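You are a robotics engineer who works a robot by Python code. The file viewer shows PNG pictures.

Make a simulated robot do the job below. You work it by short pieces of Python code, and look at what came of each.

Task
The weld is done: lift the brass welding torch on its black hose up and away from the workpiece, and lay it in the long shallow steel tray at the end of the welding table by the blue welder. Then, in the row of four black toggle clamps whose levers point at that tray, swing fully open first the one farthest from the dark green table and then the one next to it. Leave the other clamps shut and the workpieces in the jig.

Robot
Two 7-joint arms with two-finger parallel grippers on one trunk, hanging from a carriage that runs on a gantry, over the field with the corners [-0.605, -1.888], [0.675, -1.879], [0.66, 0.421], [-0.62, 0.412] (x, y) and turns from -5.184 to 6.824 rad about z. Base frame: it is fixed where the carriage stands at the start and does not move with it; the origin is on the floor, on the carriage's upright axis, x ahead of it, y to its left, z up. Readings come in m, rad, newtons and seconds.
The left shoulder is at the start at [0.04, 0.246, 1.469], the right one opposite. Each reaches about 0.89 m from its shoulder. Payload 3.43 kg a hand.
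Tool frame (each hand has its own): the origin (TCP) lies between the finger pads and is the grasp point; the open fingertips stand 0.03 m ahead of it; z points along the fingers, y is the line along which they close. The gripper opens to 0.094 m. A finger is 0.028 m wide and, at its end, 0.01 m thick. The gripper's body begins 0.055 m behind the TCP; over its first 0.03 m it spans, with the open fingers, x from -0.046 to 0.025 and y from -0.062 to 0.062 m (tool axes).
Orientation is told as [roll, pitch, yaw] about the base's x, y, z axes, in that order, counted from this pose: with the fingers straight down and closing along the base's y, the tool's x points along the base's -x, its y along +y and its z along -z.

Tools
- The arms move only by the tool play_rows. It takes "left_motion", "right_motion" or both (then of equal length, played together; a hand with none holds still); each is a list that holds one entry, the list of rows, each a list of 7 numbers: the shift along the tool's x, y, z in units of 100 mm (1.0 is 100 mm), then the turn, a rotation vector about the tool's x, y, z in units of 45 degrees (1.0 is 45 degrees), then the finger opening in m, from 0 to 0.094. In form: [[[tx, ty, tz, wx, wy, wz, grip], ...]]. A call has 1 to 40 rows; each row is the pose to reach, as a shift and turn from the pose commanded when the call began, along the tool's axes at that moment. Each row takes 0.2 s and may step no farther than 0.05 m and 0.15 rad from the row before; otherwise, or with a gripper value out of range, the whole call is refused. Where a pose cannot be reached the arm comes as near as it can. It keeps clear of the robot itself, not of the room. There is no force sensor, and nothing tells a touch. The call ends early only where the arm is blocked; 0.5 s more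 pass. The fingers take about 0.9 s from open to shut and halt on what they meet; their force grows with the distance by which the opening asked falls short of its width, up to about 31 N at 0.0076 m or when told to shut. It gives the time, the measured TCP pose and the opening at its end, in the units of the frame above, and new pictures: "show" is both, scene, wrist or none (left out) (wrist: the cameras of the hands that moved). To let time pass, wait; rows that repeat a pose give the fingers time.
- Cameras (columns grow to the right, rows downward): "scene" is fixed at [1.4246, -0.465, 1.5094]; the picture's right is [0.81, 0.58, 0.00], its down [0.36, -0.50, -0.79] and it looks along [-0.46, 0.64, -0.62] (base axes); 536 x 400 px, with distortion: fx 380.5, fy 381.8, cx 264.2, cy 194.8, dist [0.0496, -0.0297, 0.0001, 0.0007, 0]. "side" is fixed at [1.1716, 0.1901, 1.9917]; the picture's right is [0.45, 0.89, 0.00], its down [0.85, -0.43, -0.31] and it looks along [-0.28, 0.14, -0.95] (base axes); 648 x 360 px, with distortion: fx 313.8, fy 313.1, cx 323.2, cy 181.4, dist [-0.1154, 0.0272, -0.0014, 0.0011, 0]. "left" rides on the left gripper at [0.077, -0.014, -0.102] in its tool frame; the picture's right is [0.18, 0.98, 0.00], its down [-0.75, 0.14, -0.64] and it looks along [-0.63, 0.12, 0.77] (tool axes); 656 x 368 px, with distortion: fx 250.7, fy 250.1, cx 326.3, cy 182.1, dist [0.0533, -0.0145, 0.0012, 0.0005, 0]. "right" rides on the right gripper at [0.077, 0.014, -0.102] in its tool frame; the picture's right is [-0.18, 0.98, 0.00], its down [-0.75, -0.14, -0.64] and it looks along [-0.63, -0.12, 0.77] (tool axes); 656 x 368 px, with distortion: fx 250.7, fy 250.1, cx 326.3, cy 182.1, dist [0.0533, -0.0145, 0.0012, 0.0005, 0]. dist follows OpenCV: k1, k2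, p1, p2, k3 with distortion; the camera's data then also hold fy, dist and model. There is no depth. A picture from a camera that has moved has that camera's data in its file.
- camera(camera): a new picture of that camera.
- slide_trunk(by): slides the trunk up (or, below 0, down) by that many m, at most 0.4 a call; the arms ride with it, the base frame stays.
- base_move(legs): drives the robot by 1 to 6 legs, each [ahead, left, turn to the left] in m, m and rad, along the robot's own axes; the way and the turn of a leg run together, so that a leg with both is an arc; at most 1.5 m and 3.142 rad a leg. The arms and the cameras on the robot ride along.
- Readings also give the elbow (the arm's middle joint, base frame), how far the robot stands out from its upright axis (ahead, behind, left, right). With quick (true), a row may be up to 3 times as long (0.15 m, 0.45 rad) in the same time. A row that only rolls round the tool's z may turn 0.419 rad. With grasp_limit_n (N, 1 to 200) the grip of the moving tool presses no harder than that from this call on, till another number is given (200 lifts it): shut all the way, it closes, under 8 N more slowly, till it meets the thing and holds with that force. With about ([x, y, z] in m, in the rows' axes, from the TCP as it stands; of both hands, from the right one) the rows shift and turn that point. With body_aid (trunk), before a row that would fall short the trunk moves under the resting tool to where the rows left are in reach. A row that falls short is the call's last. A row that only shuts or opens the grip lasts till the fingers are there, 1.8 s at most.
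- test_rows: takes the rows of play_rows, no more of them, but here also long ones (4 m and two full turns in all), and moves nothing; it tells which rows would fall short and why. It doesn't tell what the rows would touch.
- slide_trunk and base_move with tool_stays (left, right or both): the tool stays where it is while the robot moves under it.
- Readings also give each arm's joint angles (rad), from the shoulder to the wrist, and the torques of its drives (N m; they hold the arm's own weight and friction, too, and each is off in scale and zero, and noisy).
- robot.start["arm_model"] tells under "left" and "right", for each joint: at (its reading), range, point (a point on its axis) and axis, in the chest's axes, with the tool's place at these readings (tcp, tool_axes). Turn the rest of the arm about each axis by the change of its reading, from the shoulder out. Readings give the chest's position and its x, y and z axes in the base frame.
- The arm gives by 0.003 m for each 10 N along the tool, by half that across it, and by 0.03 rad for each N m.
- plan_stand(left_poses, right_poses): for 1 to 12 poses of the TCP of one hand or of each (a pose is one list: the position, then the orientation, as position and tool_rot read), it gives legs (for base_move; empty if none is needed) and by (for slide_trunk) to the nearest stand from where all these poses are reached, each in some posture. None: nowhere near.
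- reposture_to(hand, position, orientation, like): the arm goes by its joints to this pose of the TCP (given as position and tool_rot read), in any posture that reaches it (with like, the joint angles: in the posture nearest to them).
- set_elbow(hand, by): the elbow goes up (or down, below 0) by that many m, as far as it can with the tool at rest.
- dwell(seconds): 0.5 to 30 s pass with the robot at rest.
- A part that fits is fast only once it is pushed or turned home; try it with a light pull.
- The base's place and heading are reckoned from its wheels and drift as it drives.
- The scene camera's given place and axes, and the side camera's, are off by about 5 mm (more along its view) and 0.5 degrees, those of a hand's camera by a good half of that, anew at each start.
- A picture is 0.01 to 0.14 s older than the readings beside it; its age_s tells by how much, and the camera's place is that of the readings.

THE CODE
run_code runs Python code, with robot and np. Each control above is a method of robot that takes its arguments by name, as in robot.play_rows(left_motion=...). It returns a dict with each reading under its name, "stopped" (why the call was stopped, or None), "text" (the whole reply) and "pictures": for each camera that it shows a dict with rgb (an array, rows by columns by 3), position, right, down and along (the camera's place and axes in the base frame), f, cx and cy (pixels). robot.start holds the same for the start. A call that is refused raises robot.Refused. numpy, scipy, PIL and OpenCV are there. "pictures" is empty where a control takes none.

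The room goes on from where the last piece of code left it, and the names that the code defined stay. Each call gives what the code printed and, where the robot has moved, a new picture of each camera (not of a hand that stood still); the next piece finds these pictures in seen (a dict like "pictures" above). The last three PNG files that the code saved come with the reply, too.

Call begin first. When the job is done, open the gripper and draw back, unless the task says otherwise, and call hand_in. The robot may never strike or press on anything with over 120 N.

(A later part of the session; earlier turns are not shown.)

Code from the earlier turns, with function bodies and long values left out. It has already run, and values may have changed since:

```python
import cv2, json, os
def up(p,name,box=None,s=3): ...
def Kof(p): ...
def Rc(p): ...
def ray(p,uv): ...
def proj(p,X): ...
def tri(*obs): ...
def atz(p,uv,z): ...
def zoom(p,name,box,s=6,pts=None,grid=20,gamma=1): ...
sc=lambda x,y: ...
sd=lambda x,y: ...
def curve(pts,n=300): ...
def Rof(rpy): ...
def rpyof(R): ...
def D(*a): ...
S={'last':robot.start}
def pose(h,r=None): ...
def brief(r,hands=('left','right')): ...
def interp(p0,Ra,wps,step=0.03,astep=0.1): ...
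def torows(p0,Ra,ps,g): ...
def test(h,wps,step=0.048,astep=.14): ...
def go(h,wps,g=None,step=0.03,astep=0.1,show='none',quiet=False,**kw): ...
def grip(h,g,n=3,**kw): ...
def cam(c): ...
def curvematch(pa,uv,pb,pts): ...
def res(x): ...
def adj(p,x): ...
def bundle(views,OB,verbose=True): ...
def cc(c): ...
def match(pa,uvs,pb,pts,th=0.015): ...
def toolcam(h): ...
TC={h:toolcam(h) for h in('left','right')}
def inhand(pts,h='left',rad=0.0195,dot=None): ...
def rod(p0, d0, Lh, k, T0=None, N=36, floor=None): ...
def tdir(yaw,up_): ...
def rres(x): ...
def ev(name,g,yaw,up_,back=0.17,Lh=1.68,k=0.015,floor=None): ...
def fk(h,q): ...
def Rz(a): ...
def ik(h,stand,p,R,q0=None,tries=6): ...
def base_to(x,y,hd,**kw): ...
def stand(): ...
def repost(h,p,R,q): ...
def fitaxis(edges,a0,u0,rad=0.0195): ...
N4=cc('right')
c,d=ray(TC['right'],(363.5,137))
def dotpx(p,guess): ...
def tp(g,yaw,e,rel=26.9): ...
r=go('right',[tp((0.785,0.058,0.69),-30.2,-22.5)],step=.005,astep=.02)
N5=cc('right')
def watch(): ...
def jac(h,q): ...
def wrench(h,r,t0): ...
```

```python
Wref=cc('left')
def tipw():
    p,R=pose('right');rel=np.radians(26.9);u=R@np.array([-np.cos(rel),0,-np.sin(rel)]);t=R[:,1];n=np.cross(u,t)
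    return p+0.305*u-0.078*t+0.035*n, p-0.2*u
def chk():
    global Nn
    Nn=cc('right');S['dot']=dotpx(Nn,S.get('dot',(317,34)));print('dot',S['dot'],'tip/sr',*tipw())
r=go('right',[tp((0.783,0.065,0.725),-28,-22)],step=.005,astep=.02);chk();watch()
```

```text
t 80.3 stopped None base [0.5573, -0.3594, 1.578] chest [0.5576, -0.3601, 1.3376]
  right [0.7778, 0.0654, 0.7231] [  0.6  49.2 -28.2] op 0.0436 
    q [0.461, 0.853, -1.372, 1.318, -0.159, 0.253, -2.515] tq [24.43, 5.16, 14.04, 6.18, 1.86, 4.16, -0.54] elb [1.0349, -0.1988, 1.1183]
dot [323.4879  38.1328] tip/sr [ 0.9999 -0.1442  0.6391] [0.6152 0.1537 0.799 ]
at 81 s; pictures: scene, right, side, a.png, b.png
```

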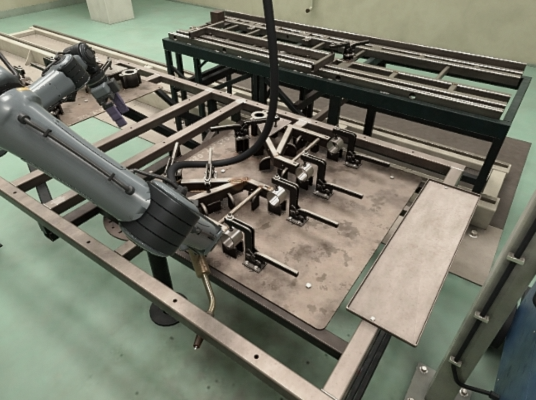

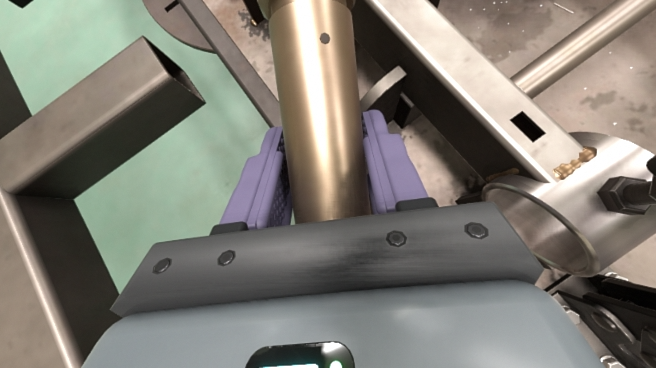

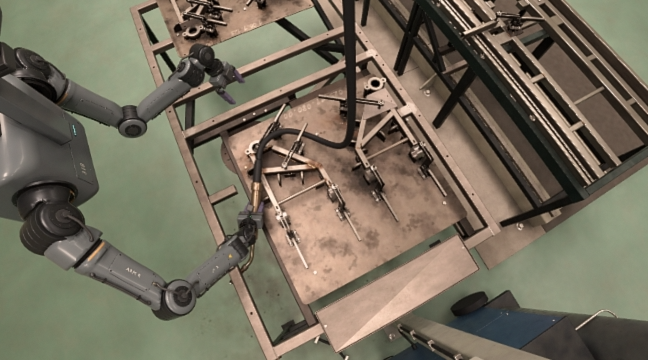

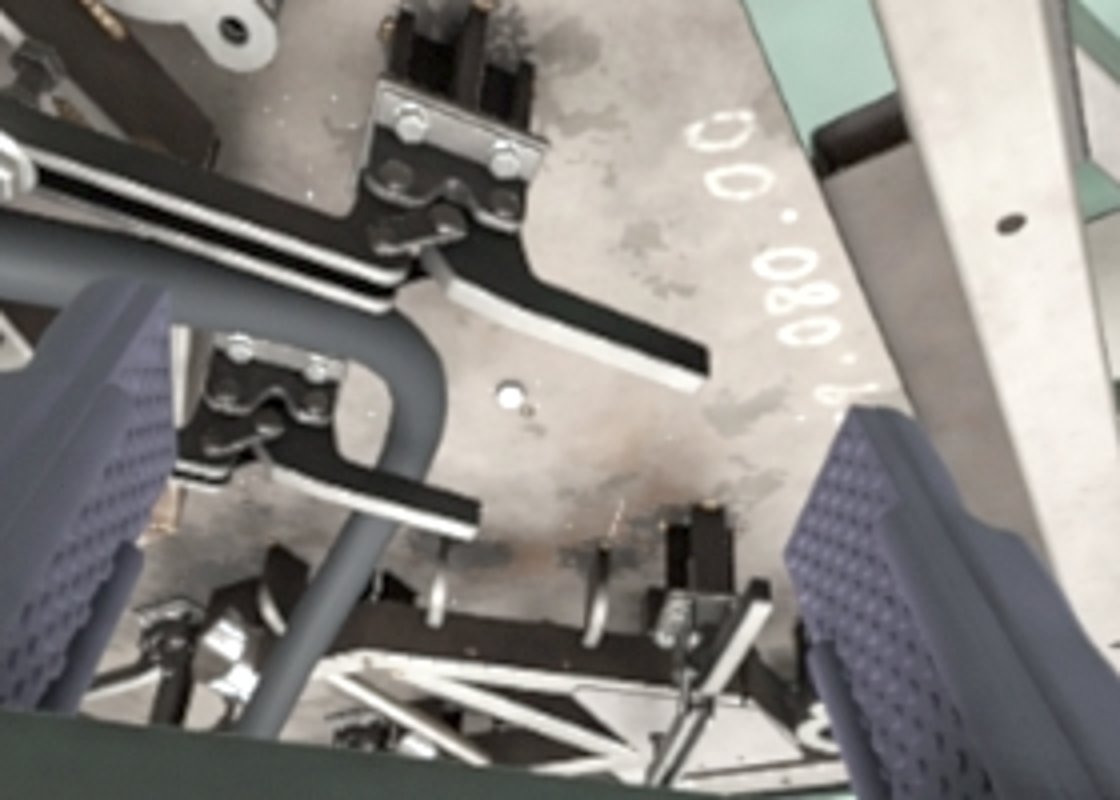

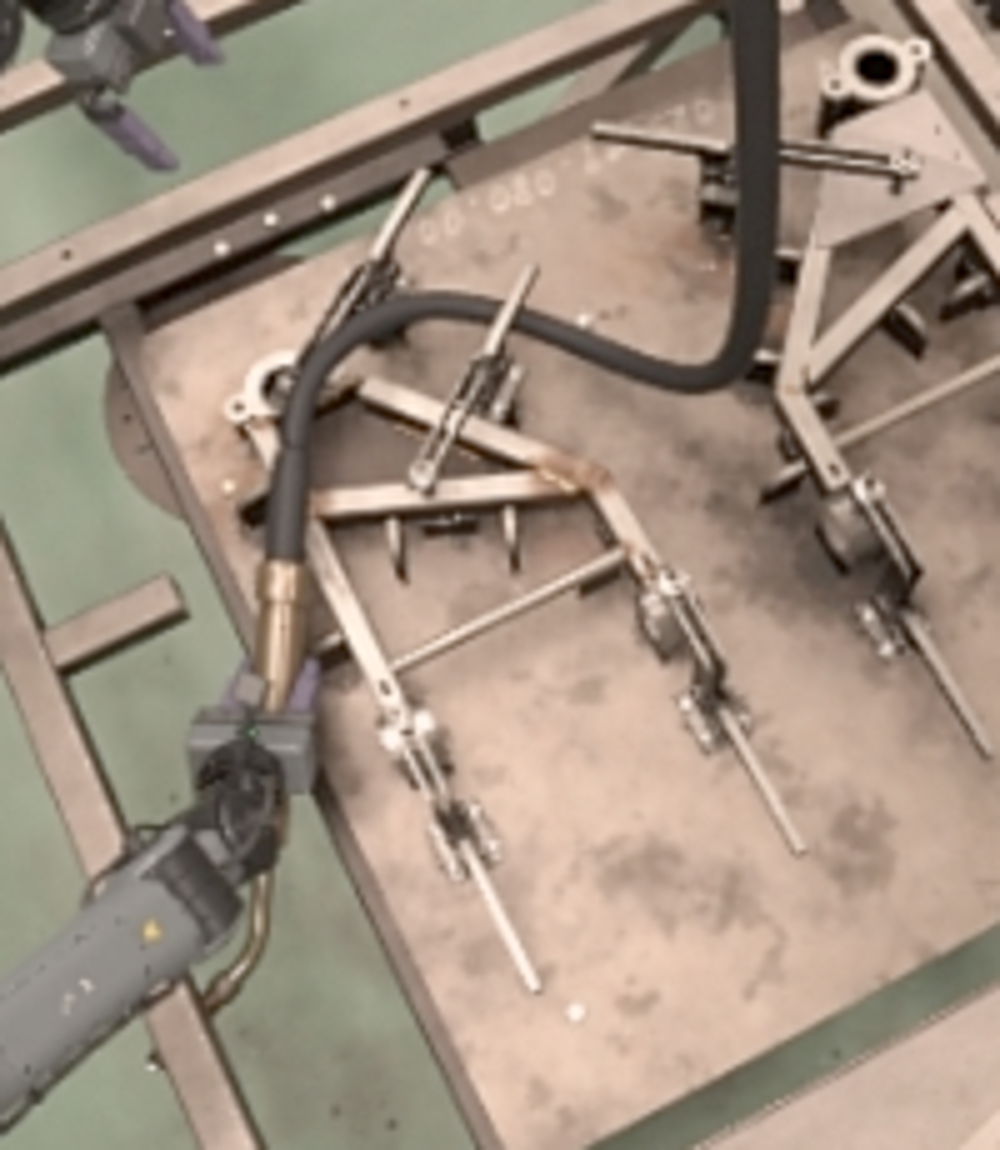

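```python
zoom(Nn,'a.png',(230,0,430,230),4)
wrench('right',S['last'],np.array([15.5,5.7,8.8,2.0,0.7,1.0,0.0]))
zoom(cc('scene'),'b.png',(150,200,280,380),6,gamma=.7)
```

```text
F base [ -2.4  -6.6 -15.5] M tool [-3.2  -0.2   0.54] res [ 0.29  0.04 -0.2   0.01  0.    0.    0.  ]
at 81 s; pictures: a.png, b.png
```

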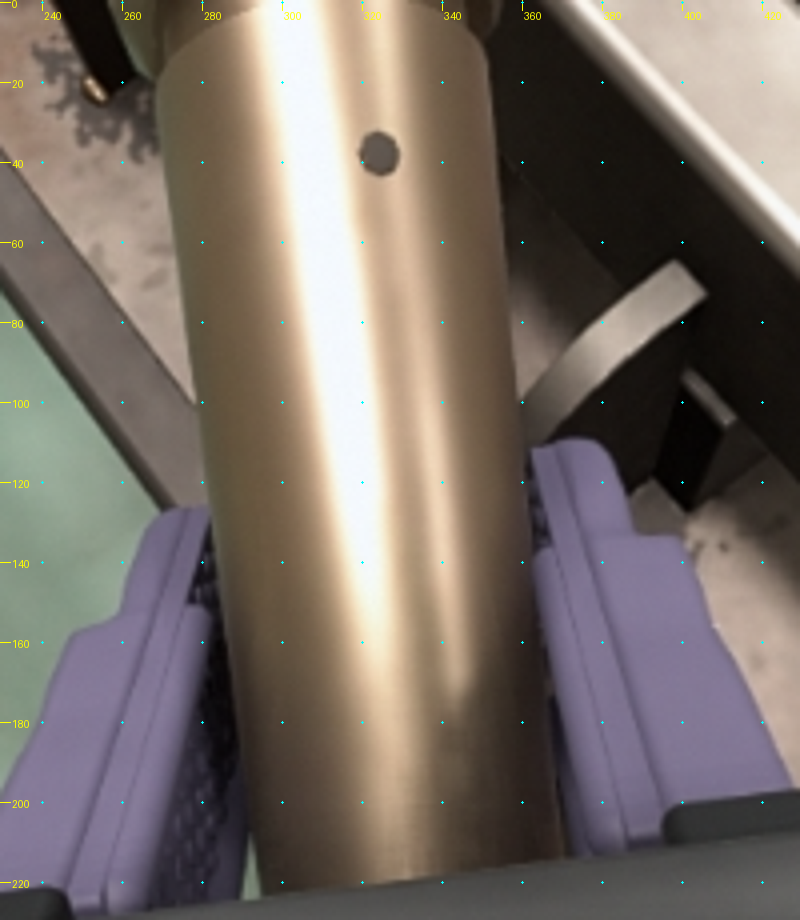

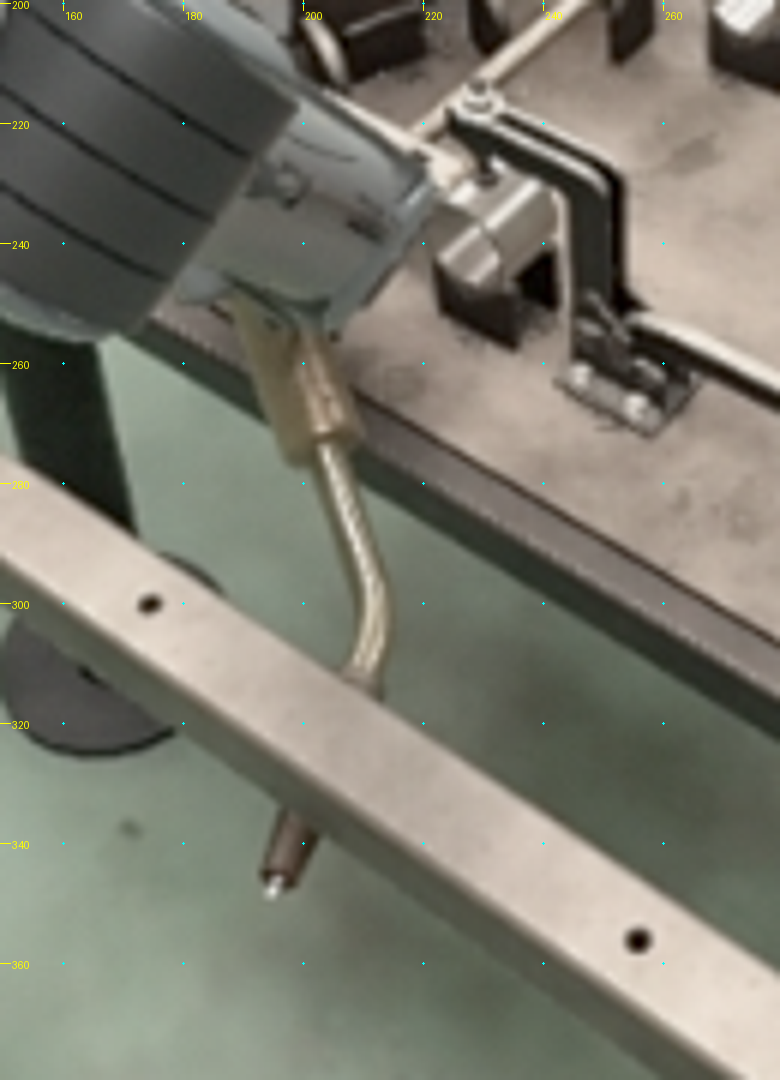

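```python
inhand([(268.3,22),(280.5,115),(294.5,221),(351.5,18),(359.3,103),(369.5,210)],'right',dot=(324.3,37.7))
inhand([(260,18),(276,115),(296,221),(346,10),(357.5,105),(370.5,210)],'right',dot=(316.7,34.3))
b=cc('side');zoom(b,'a.png',(215,220,285,300),12,gamma=.7)
a=cc('scene');print(tri((a,(195,347.7)),(b,(231,282))))
print(tri((a,(203.5,274)),(b,(253,243))))
```

```text
y 0.0004 z -0.0002 yaw 3.0 rear-down 33.9 res 0.0001 dot along 0.0558
y 0.0003 z -0.0014 yaw 0.8 rear-down 30.6 res 0.0004 dot along 0.0572
(array([ 1.0034, -0.1526,  0.6598]), [0.0013, 0.0013])
(array([ 0.9012, -0.0008,  0.7058]), [0.006, 0.006])
at 81 s; pictures: a.png
```

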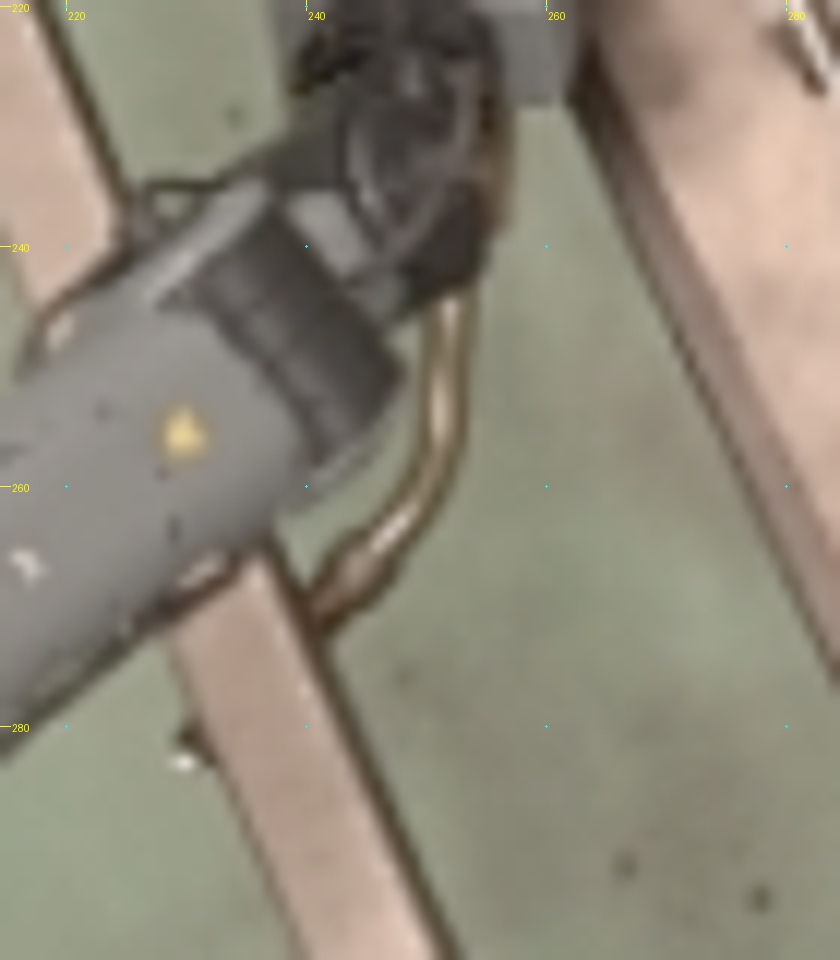

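```python
p,R=pose('right'); tipT=R.T@(np.array([1.0034,-0.1526,0.6598])-p); srT=0.2*np.array([np.cos(np.radians(33.9)),0.05,np.sin(np.radians(33.9))]); print(tipT)
def tipw():
    p,R=pose('right');return p+R@tipT,p+R@srT
for g,pt,yw in [((0.772,0.07,0.745),55,-28),((0.745,0.085,0.755),56.5,-27),((0.72,0.11,0.76),57,-22)]:
    R=D(0,pt,yw);print(g,g+R@tipT,g+R@srT,[ (g+R@np.array([-0.025,0.062,z])).round(3) for z in(-0.055,-0.11)])
def wrench(h,r,t0,Fz=-13):
    q=np.array(r[h+'_joint angles']);J,p,R=jac(h,q);dt=np.array(r[h+'_joint torques'])-t0
    sg=np.array([2.5,2.5,1.5,1.,.1,.1,.07]);A=np.vstack([-J.T/sg[:,None],np.eye(6)[:3]/3]);w=np.linalg.lstsq(A,np.r_[dt/sg,0,0,Fz/3],rcond=None)[0];B=Rz(r['robot x, y, heading'][2])
    print('F base',(B@w[:3]).round(1),'M tool',(R.T@w[3:]).round(2),'res',(dt+J.T@w).round(2));return w
wrench('right',S['last'],np.array([15.5,5.7,8.8,2.0,0.7,1.0,0.0]))
r=go('right',[((0.772,0.07,0.745),D(0,55.5,-28)),((0.745,0.085,0.755),D(0,57,-27))],step=.005,astep=.02);chk();watch()
```

```text
[-0.2451 -0.0835 -0.1881]
(0.772, 0.07, 0.745) [ 0.993  -0.1421  0.6521] [0.6119 0.1664 0.817 ] [array([0.854, 0.097, 0.756]), array([0.893, 0.076, 0.788])]
(0.745, 0.085, 0.755) [ 0.9674 -0.122   0.6545] [0.585  0.1777 0.8319] [array([0.826, 0.113, 0.765]), array([0.867, 0.092, 0.795])]
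(0.72, 0.11, 0.76) [ 0.9588 -0.0765  0.6569] [0.5532 0.1882 0.8385] [array([0.799, 0.145, 0.769]), array([0.841, 0.128, 0.799])]
F base [ -1.5  -2.5 -14.3] M tool [-2.14 -0.71  0.54] res [ 2.4   0.5   0.98 -0.31 -0.01  0.    0.  ]
t 84.2 stopped None base [0.5573, -0.3594, 1.578] chest [0.559, -0.36, 1.3378]
  right [0.7473, 0.0856, 0.7553] [ -0.5  56.9 -26.5] op 0.0433 
    q [0.485, 0.829, -1.349, 1.325, -0.15, 0.349, -2.51] tq [29.62, 4.64, 18.65, 7.01, 3.04, 4.66, -0.19] elb [1.0315, -0.1914, 1.1166]
dot [322.7759  39.86  ] tip/sr [ 0.9719 -0.1182  0.6531] [0.5866 0.176  0.8334]
at 84 s; pictures: scene, right, side, a.png, b.png
```

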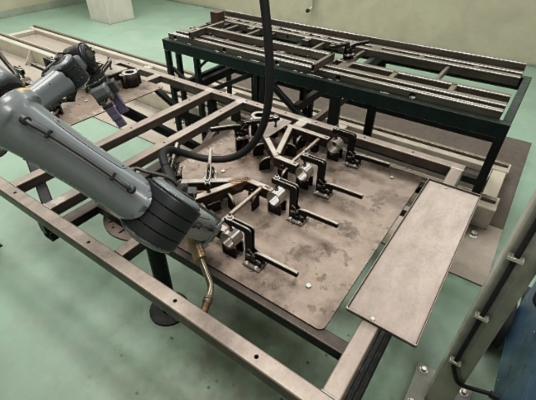

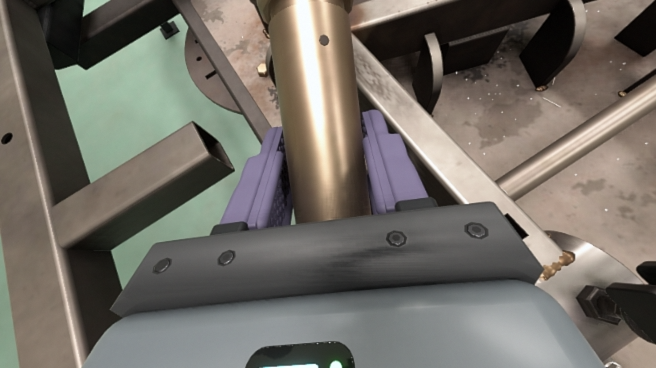

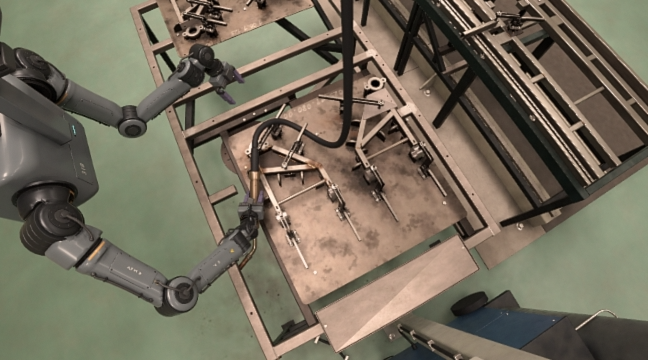

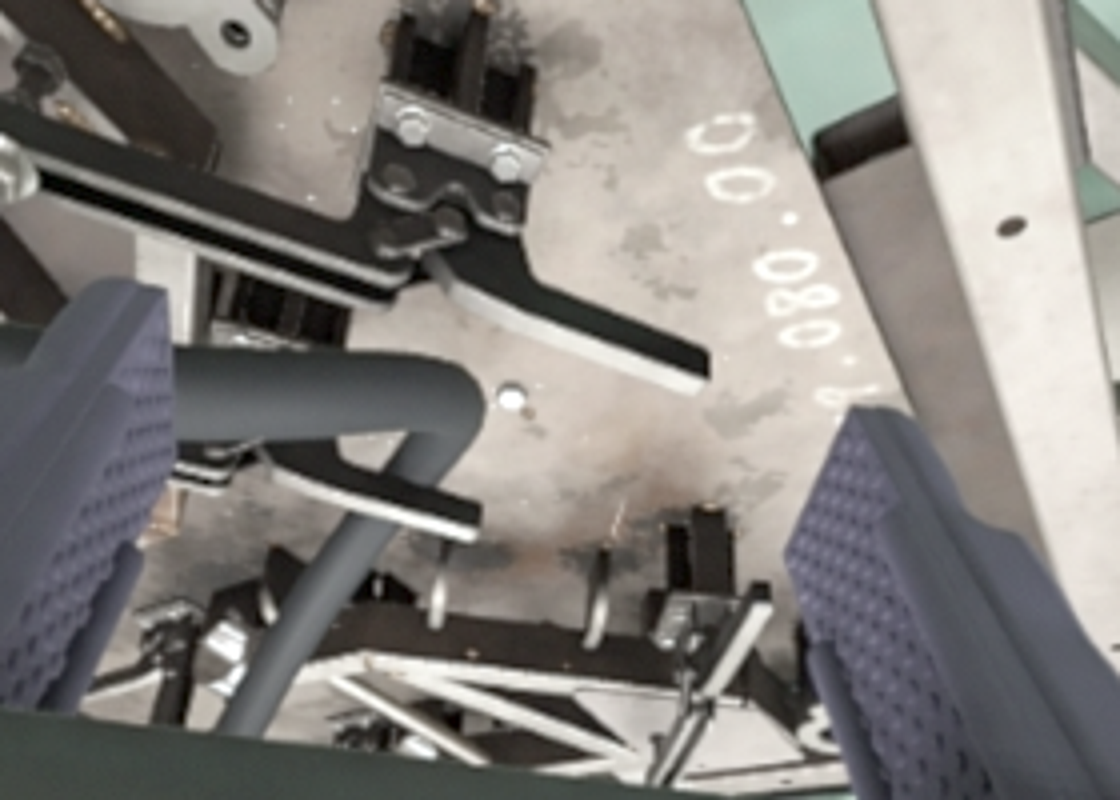

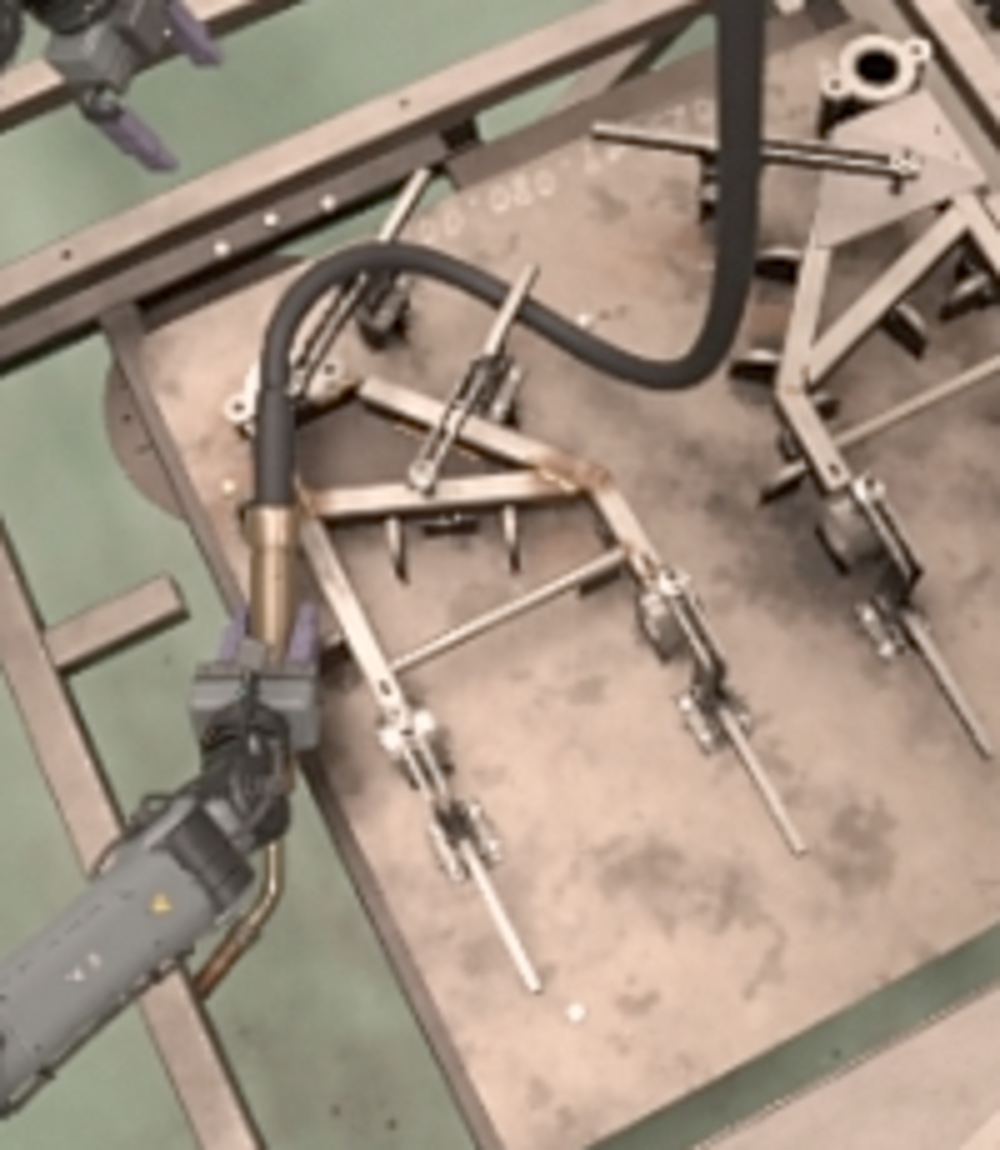

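```python
r=go('right',[((0.722,0.118,0.762),D(0,57,-23))],step=.005,astep=.02);chk();watch()
```

```text
t 86.6 stopped None base [0.5573, -0.3594, 1.578] chest [0.5593, -0.3593, 1.3378]
  right [0.7226, 0.1197, 0.7635] [ -0.1  56.6 -23.7] op 0.0427 
    q [0.581, 0.745, -1.37, 1.239, -0.236, 0.365, -2.515] tq [25.56, 3.04, 14.35, 5.62, 1.73, 4.05, -0.32] elb [1.0119, -0.1615, 1.1167]
dot [326.9823  50.7564] tip/sr [ 0.9564 -0.0741  0.6625] [0.5577 0.203  0.8407]
at 87 s; pictures: scene, right, side, a.png, b.png
```

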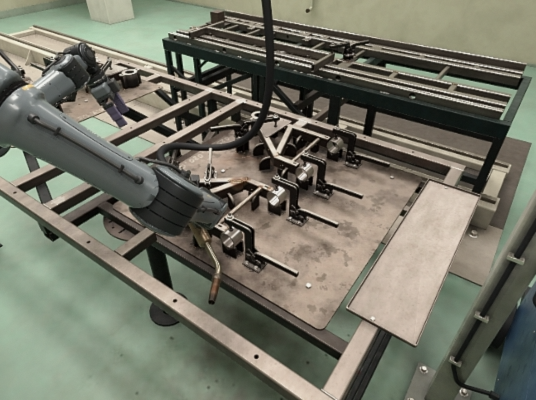

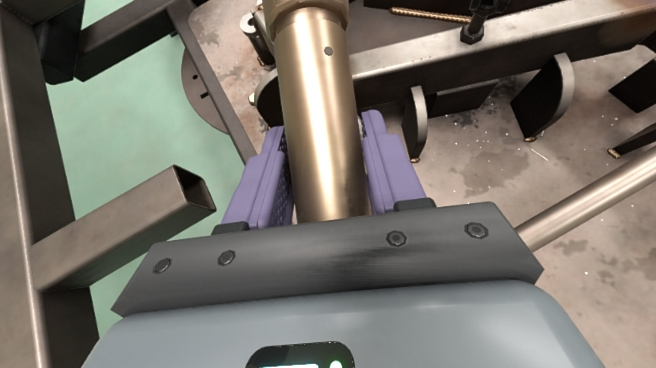

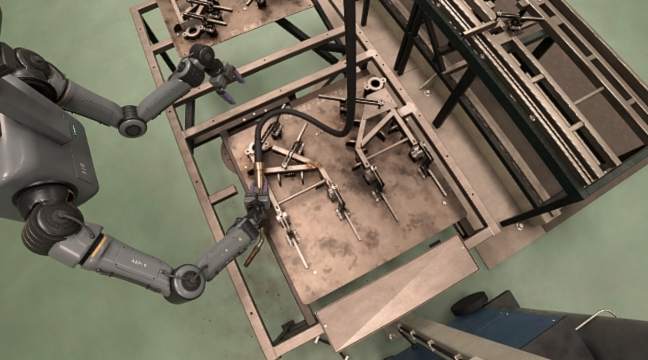

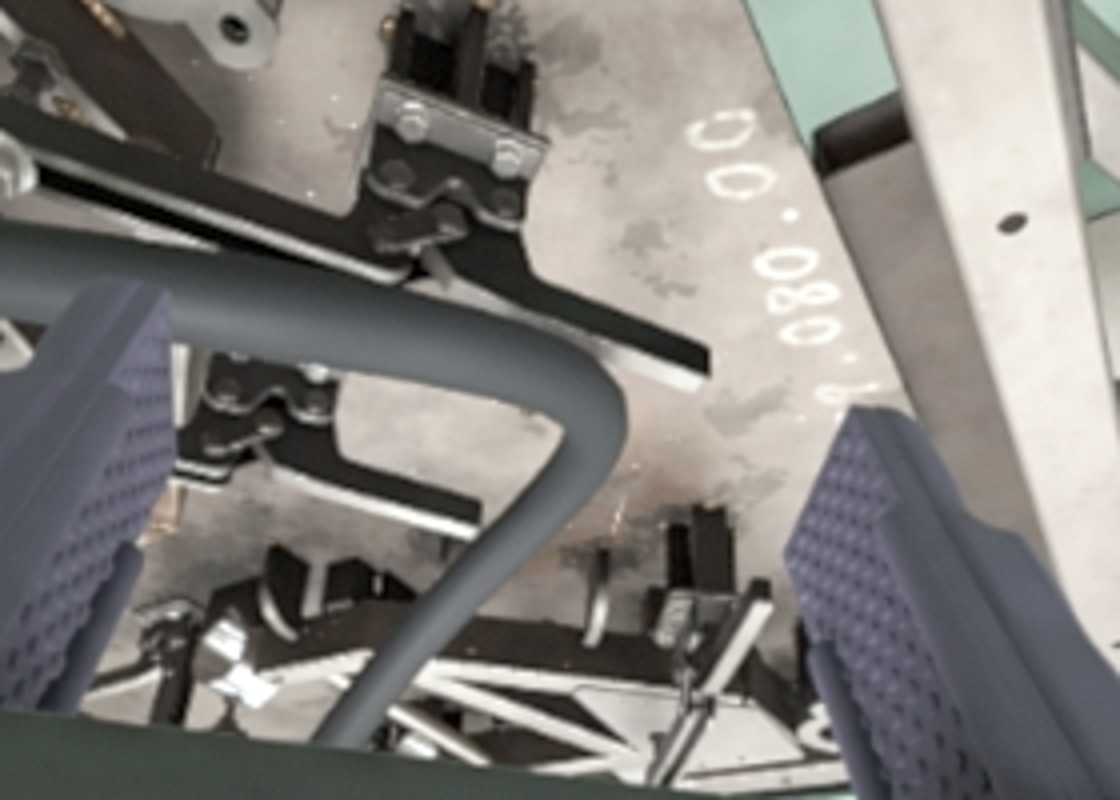

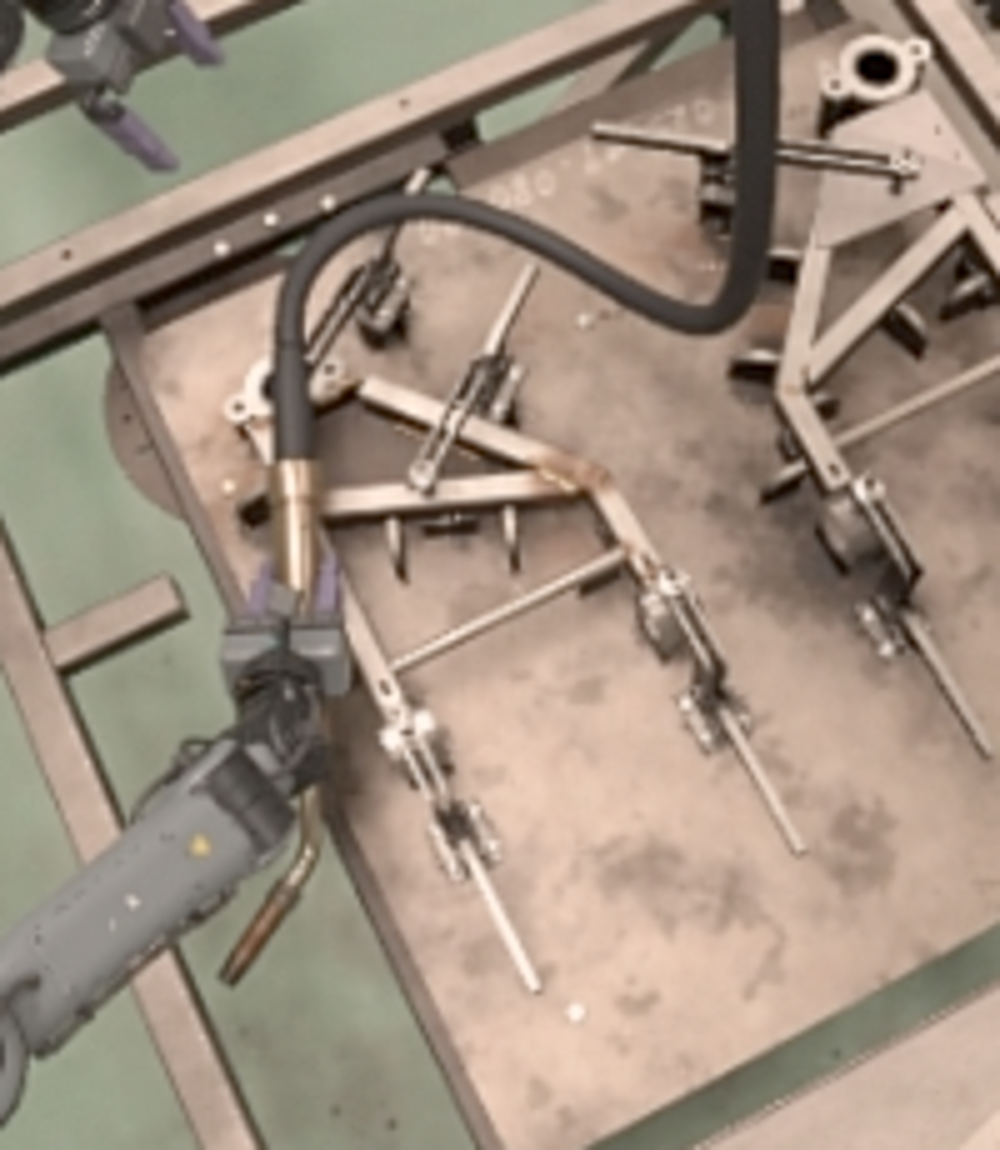

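```python
zoom(Nn,'a.png',(230,0,430,230),4)
a,b=cc('scene'),cc('side');zoom(a,'b.png',(140,110,290,320),6,gamma=.7)
print(tri((a,(211.5,302)),(b,(245.5,266))))
print(tri((a,(218.5,270)),(b,(262.5,240))))
```

```text
(array([ 0.9785, -0.061 ,  0.7137]), [0.0009, 0.0009])
(array([0.9092, 0.0409, 0.6899]), [0.0002, 0.0002])
at 87 s; pictures: a.png, b.png
```

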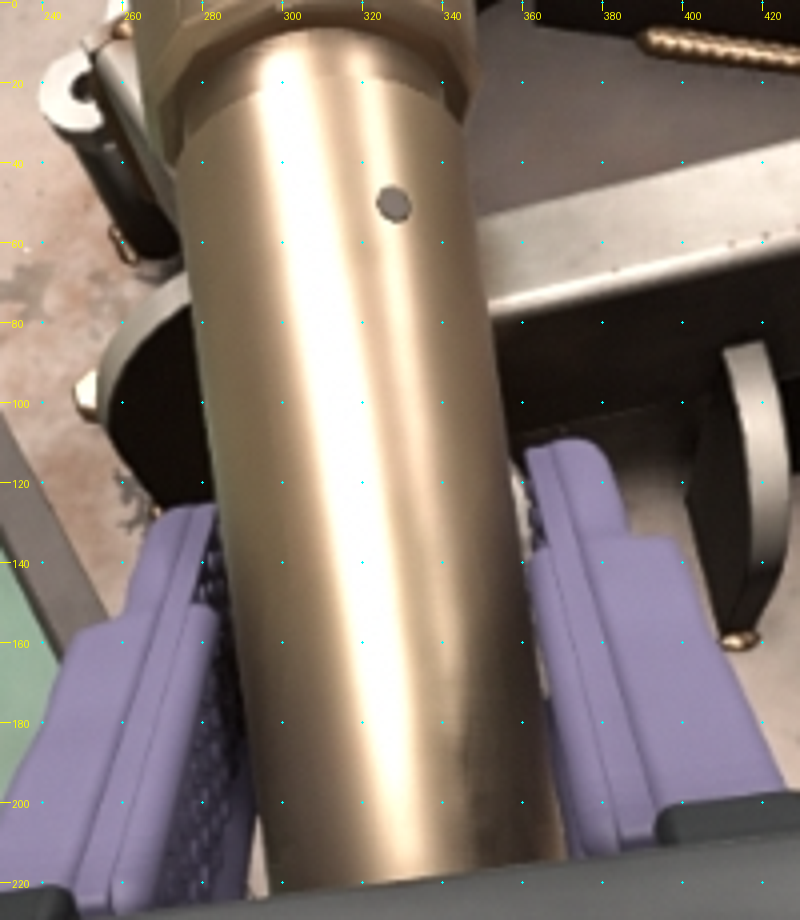

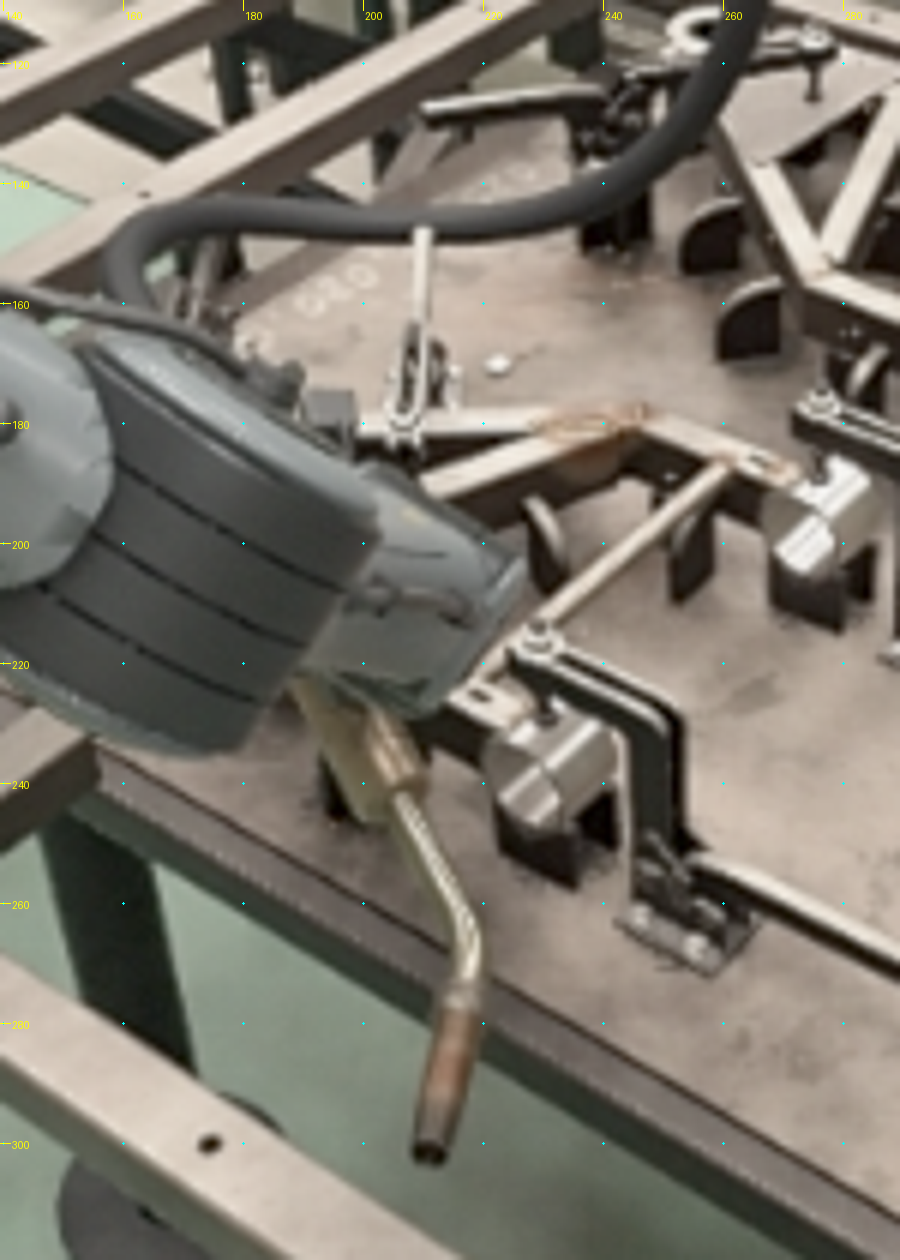

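```python
inhand([(273.7,42),(283,118),(296.7,221),(346.3,35),(356,105),(370.5,210)],'right',dot=(327.7,50.5))
match(a,[(160,155),(166,147),(180,144.5),(195,145.5),(215,146.5),(235,143),(250,133),(260,117),(268,90),(270,50),(266,5)],b,[(257.5,138),(258,128),(263,119),(272,113),(283,111),(295,113),(310,120),(325,129),(338,134),(347,131),(351,120),(352,90),(351,50),(350,0)])
```

```text
y 0.0002 z 0.0067 yaw 0.5 rear-down 42.3 res 0.0002 dot along 0.0503
(160, 155) [(5, [0.508, 0.22, 0.826], 0.0001), (14, [0.434, 0.275, 0.771], 0.0001)]
(166, 147) [(1, [0.566, 0.206, 0.884], 0.0009), (2, [0.559, 0.209, 0.88], 0.0009), (18, [0.443, 0.301, 0.794], 0.0005)]
(180, 144.5) [(26, [0.449, 0.359, 0.78], 0.0011), (146, [-1.026, 1.603, -0.322], 0.0015)]
(195, 145.5) [(34, [0.476, 0.408, 0.761], 0.0012), (131, [-0.448, 1.257, 0.034], 0.0008)]
(215, 146.5) [(45, [0.539, 0.455, 0.756], 0.0017), (112, [0.037, 0.97, 0.333], 0.0006)]
(235, 143) [(54, [0.614, 0.482, 0.785], 0.0008), (94, [0.367, 0.77, 0.564], 0.0002)]
(250, 133) [(61, [0.677, 0.496, 0.84], 0.0008), (82, [0.554, 0.651, 0.732], 0.0)]
(260, 117) [(65, [0.719, 0.499, 0.914], 0.0009), (76, [0.66, 0.577, 0.866], 0.0007)]
(268, 90) [(66, [0.77, 0.471, 1.031], 0.0002), (74, [0.735, 0.52, 1.007], 0.0003)]
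(270, 50) [(61, [0.822, 0.406, 1.178], 0.0006), (82, [0.755, 0.501, 1.142], 0.0)]
(266, 5) [(52, [0.844, 0.353, 1.299], 0.0004), (98, [0.743, 0.496, 1.263], 0.0003)]
at 87 s; pictures: none, as the robot has not moved
```

```python
def torch_axis(h,z,rd,yw=0.,y=0.,r=None):
    p,R=pose(h,r);v=np.array([1,np.tan(np.radians(yw)),np.tan(np.radians(rd))]);v/=np.linalg.norm(v);return p+R@[0,y,z],-R@v
a0,u0=torch_axis('right',0.0067,42.3,0.5);print(a0,u0,a0-0.05*u0)
gR=(np.array([0.715,0.125,0.80]),D(0,47,-35))
gL=(np.array([0.672,0.155,0.775]),D(0,-3,-35))
for s in [(0.56,-0.36,90,1.337),(0.56,-0.22,90,1.337),(0.62,-0.24,80,1.337),(0.56,-0.24,70,1.337),(0.5,-0.24,60,1.337)]:
    st=(s[0],s[1],np.radians(s[2]),s[3])
    for h,g in(('right',gR),('left',gL)):
        q,e,m,el,wr=ik(h,st,*g,q0=S['last'][h+'_joint angles'],tries=1);print(h,s,q.round(2),'e %.2f m %.2f'%(e,m),el.round(2))
gT=(np.array([1.30,0.53,0.755]),D(0,-8,-72))
for s in [(0.66,0.05,-30,1.22),(0.66,0.1,-20,1.22),(0.66,0.1,-40,1.25),(0.66,0.15,-30,1.25),(0.66,0.15,0,1.2)]:
    st=(s[0],s[1],np.radians(s[2]),s[3]);q,e,m,el,wr=ik('left',st,*gT,tries=1);print('T',s,q.round(2),'e %.2f m %.2f'%(e,m),el.round(2))
```

```text
[0.7175 0.1219 0.7598] [ 0.8848 -0.3951 -0.2471] [0.6732 0.1417 0.7722]
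right (0.56, -0.36, 90, 1.337) [ 0.75  0.83 -1.56  1.53 -0.16 -0.04 -2.22] e 0.00 m 0.79 [ 1.04 -0.15  1.15]
left (0.56, -0.36, 90, 1.337) [ 0.74 -0.4  -0.51  0.37 -0.33 -1.16 -1.24] e 0.51 m 0.00 [ 0.46 -0.09  1.13]
right (0.56, -0.22, 90, 1.337) [ 0.47  1.02 -1.54  1.87  0.03 -0.2  -2.39] e 0.00 m 0.61 [ 1.08 -0.09  1.16]
left (0.56, -0.22, 90, 1.337) [ 0.34 -0.21 -0.72  1.07 -0.84 -1.4  -0.62] e 0.00 m 0.20 [ 0.4  -0.05  1.04]
right (0.62, -0.24, 80, 1.337) [ 0.68  0.72 -1.66  1.73 -0.11 -0.27 -2.33] e 0.00 m 0.67 [ 1.1  -0.11  1.12]
left (0.62, -0.24, 80, 1.337) [ 0.11 -0.08 -0.4   1.41 -0.66 -1.53 -0.94] e 0.00 m 0.32 [ 0.43 -0.1   1.01]
right (0.56, -0.24, 70, 1.337) [ 0.79  0.66 -1.69  1.62 -0.24 -0.11 -2.35] e 0.00 m 0.65 [ 1.05 -0.16  1.13]
left (0.56, -0.24, 70, 1.337) [ 0.13 -0.07 -0.37  1.39 -0.7  -1.52 -0.76] e 0.00 m 0.33 [ 0.4  -0.06  1.01]
right (0.5, -0.24, 60, 1.337) [ 0.92  0.55 -1.76  1.46 -0.34  0.09 -2.37] e 0.00 m 0.63 [ 0.98 -0.2   1.15]
left (0.5, -0.24, 60, 1.337) [ 0.17 -0.06 -0.32  1.36 -0.76 -1.5  -0.58] e 0.00 m 0.34 [ 0.37 -0.02  1.01]
T (0.66, 0.05, -30, 1.22) [ 0.36  0.52  1.25  0.98 -0.73 -1.66 -1.29] e 0.00 m 0.35 [1.01 0.36 0.96]
T (0.66, 0.1, -20, 1.22) [ 0.49  0.37  0.94  1.01 -0.73 -1.65 -1.15] e 0.00 m 0.35 [0.98 0.4  0.96]
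T (0.66, 0.1, -40, 1.25) [ 0.22  0.43  1.47  1.13 -0.65 -1.66 -1.38] e 0.00 m 0.35 [1.01 0.35 0.96]
T (0.66, 0.15, -30, 1.25) [ 0.34  0.3   1.14  1.19 -0.65 -1.66 -1.23] e 0.00 m 0.35 [0.98 0.39 0.96]
T (0.66, 0.15, 0, 1.2) [ 0.84  0.26  0.28  0.61 -0.84 -1.44 -0.8 ] e 0.00 m 0.57 [0.96 0.49 1.  ]
at 87 s; pictures: none, as the robot has not moved
```

```python
r=base_to(0.63,-0.22,np.degrees(S['last']['robot x, y, heading'][2]),tool_stays='right');chk()
if np.linalg.norm(S['dot']-[327,50.8])<4:
    r=go('right',[((0.718,0.126,0.795),D(0,48.5,-27))],step=.004,astep=.015);chk()
zoom(Nn,'a.png',(230,0,430,230),4); zoom(cc('side'),'b.png',(200,70,400,300),5,gamma=.7,grid=0)
```

```text
t 90.8 stopped None base [0.6356, -0.2198, 1.58] chest [0.6312, -0.224, 1.3372]
  left [0.4337, 0.3366, 0.9506] [ -0.3 -22.   48.5] op 0.0933 
    q [0.314, -0.195, 0.066, 1.655, 0.494, -1.7, -1.25] tq [12.62, -4.05, -2.89, 8.67, -0.24, 0.15, -0.06] elb [0.4459, -0.0523, 1.0304]
  right [0.7226, 0.1183, 0.7621] [ -0.1  56.4 -24. ] op 0.0427 
    q [0.349, 0.827, -1.414, 1.634, -0.023, 0.066, -2.594] tq [15.39, 1.7, 10.83, 8.53, 1.46, 4.27, -0.46] elb [1.1059, -0.0859, 1.1036]
dot [327.5396  50.8039] tip/sr [ 0.956  -0.0766  0.6623] [0.5577 0.2024 0.8386]
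t 94.0 stopped None base [0.6356, -0.2196, 1.58] chest [0.6312, -0.2238, 1.3372]
  right [0.7168, 0.123, 0.7949] [  0.1  48.4 -27.4] op 0.0427 
    q [0.393, 0.873, -1.393, 1.813, -0.106, -0.216, -2.501] tq [16.56, 2.61, 11.4, 8.42, 1.3, 3.4, -0.24] elb [1.1178, -0.0821, 1.1159]
dot [327.442   50.7424] tip/sr [ 0.9476 -0.0908  0.7364] [0.5495 0.221  0.845 ]
at 94 s; pictures: scene, right, left, side, a.png, b.png
```

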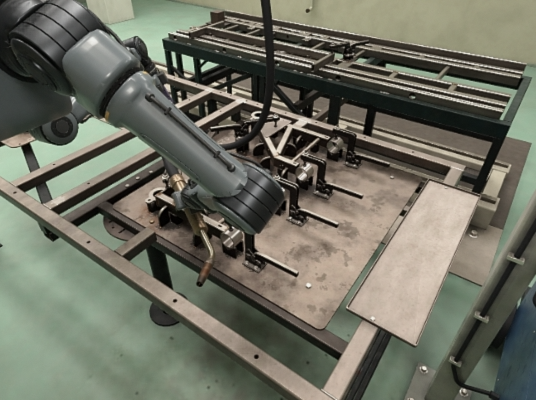

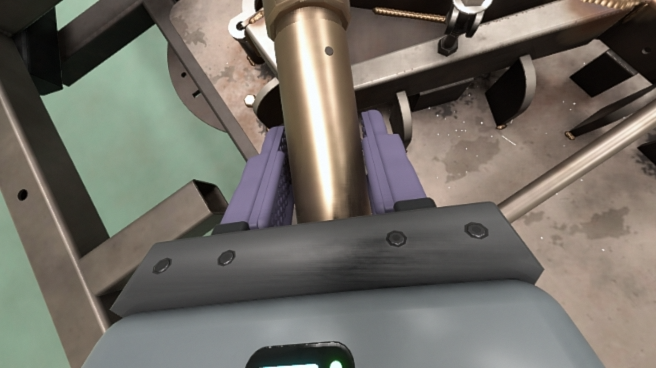

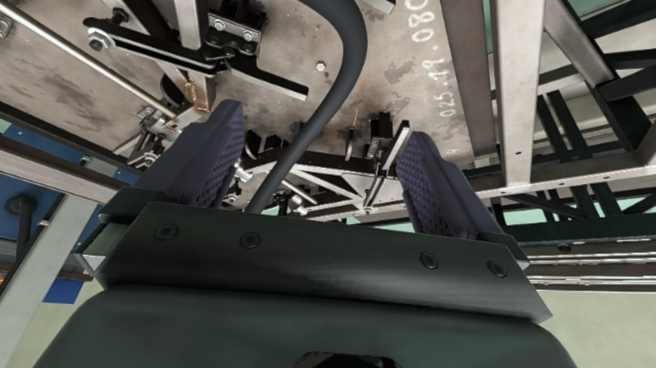

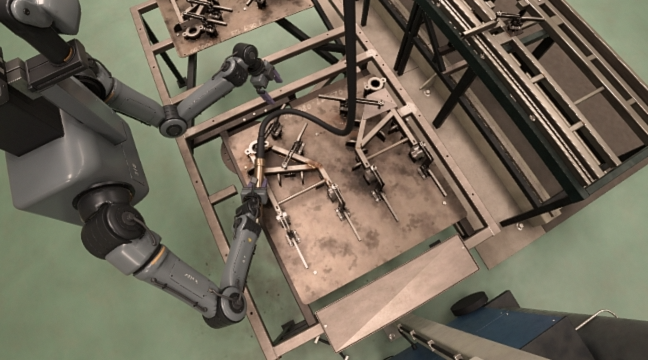

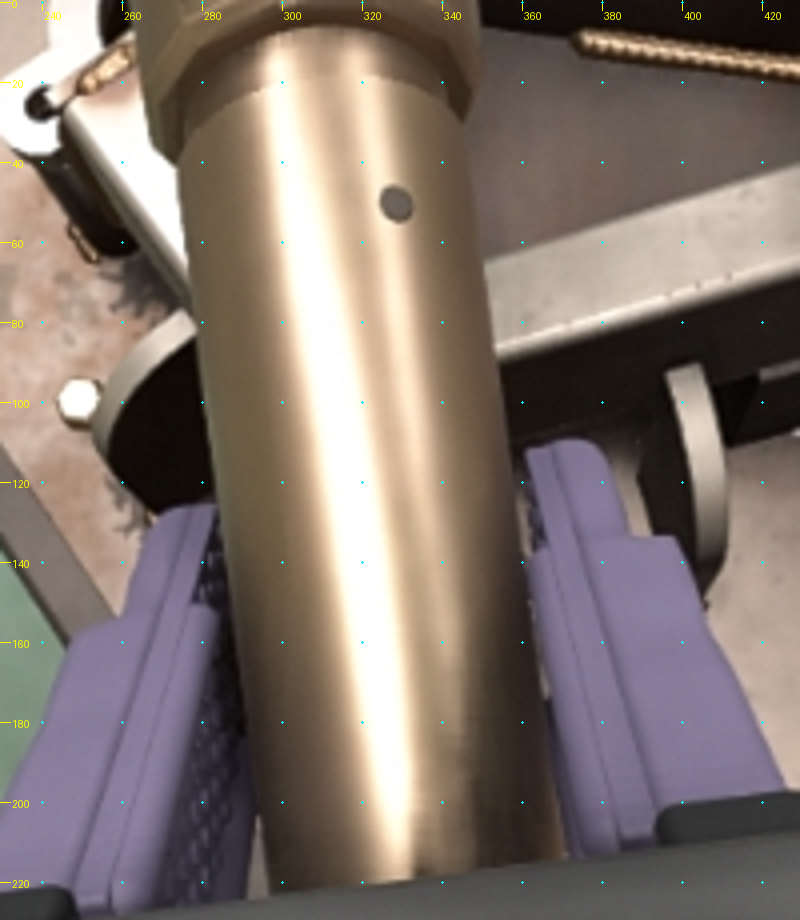

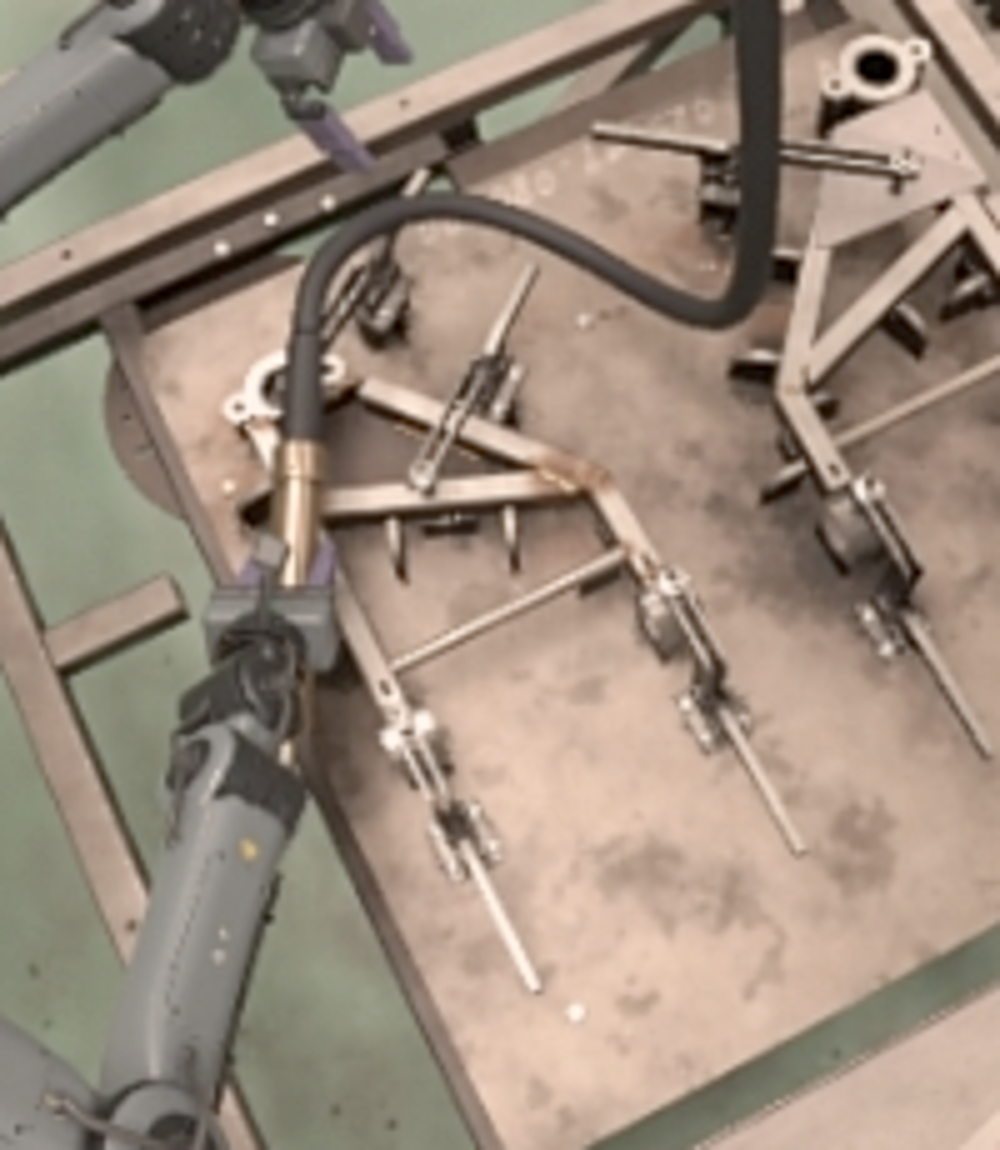

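```python
a0,u0=torch_axis('right',0.0067,42.3,0.5);dotc=a0-0.0503*u0;e0=np.degrees(np.arcsin(u0[2]));y0=np.degrees(np.arctan2(u0[1],u0[0]));print(dotc,e0,y0)
lam=8;RL=D(0,-e0-lam,y0);gL=dotc+0.002*u0+0.024*RL[:,2]
pre=gL-0.10*RL[:,2]-0.05*u0
test('left',[((0.56,0.21,0.93),RL),(pre,RL)])
r=go('left',[((0.56,0.21,0.93),RL),(pre,RL)],g=0.07)
test('left',[(gL-0.02*u0,RL),(gL,RL)],step=.01)
H1=cc('left');zoom(H1,'a.png',(200,0,460,230),4,pts=[dotc,dotc-0.03*u0,dotc-.06*u0,a0])
```

```text
[0.6681 0.1486 0.7958] -6.115065558254906 -27.798100114112195
every row is in reach
t 98.9 stopped None base [0.6356, -0.2196, 1.58] chest [0.6313, -0.2236, 1.3372]
  left [0.6221, 0.1725, 0.8757] [ -0.1  -1.8 -27.6] op 0.0697 
    q [0.086, -0.089, -0.559, 1.703, 0.005, -1.822, -1.506] tq [8.39, -11.27, -1.7, 9.03, 0.05, 0.0, -0.01] elb [0.432, -0.1278, 1.0059]
every row is in reach
at 99 s; pictures: scene, left, side, a.png
```

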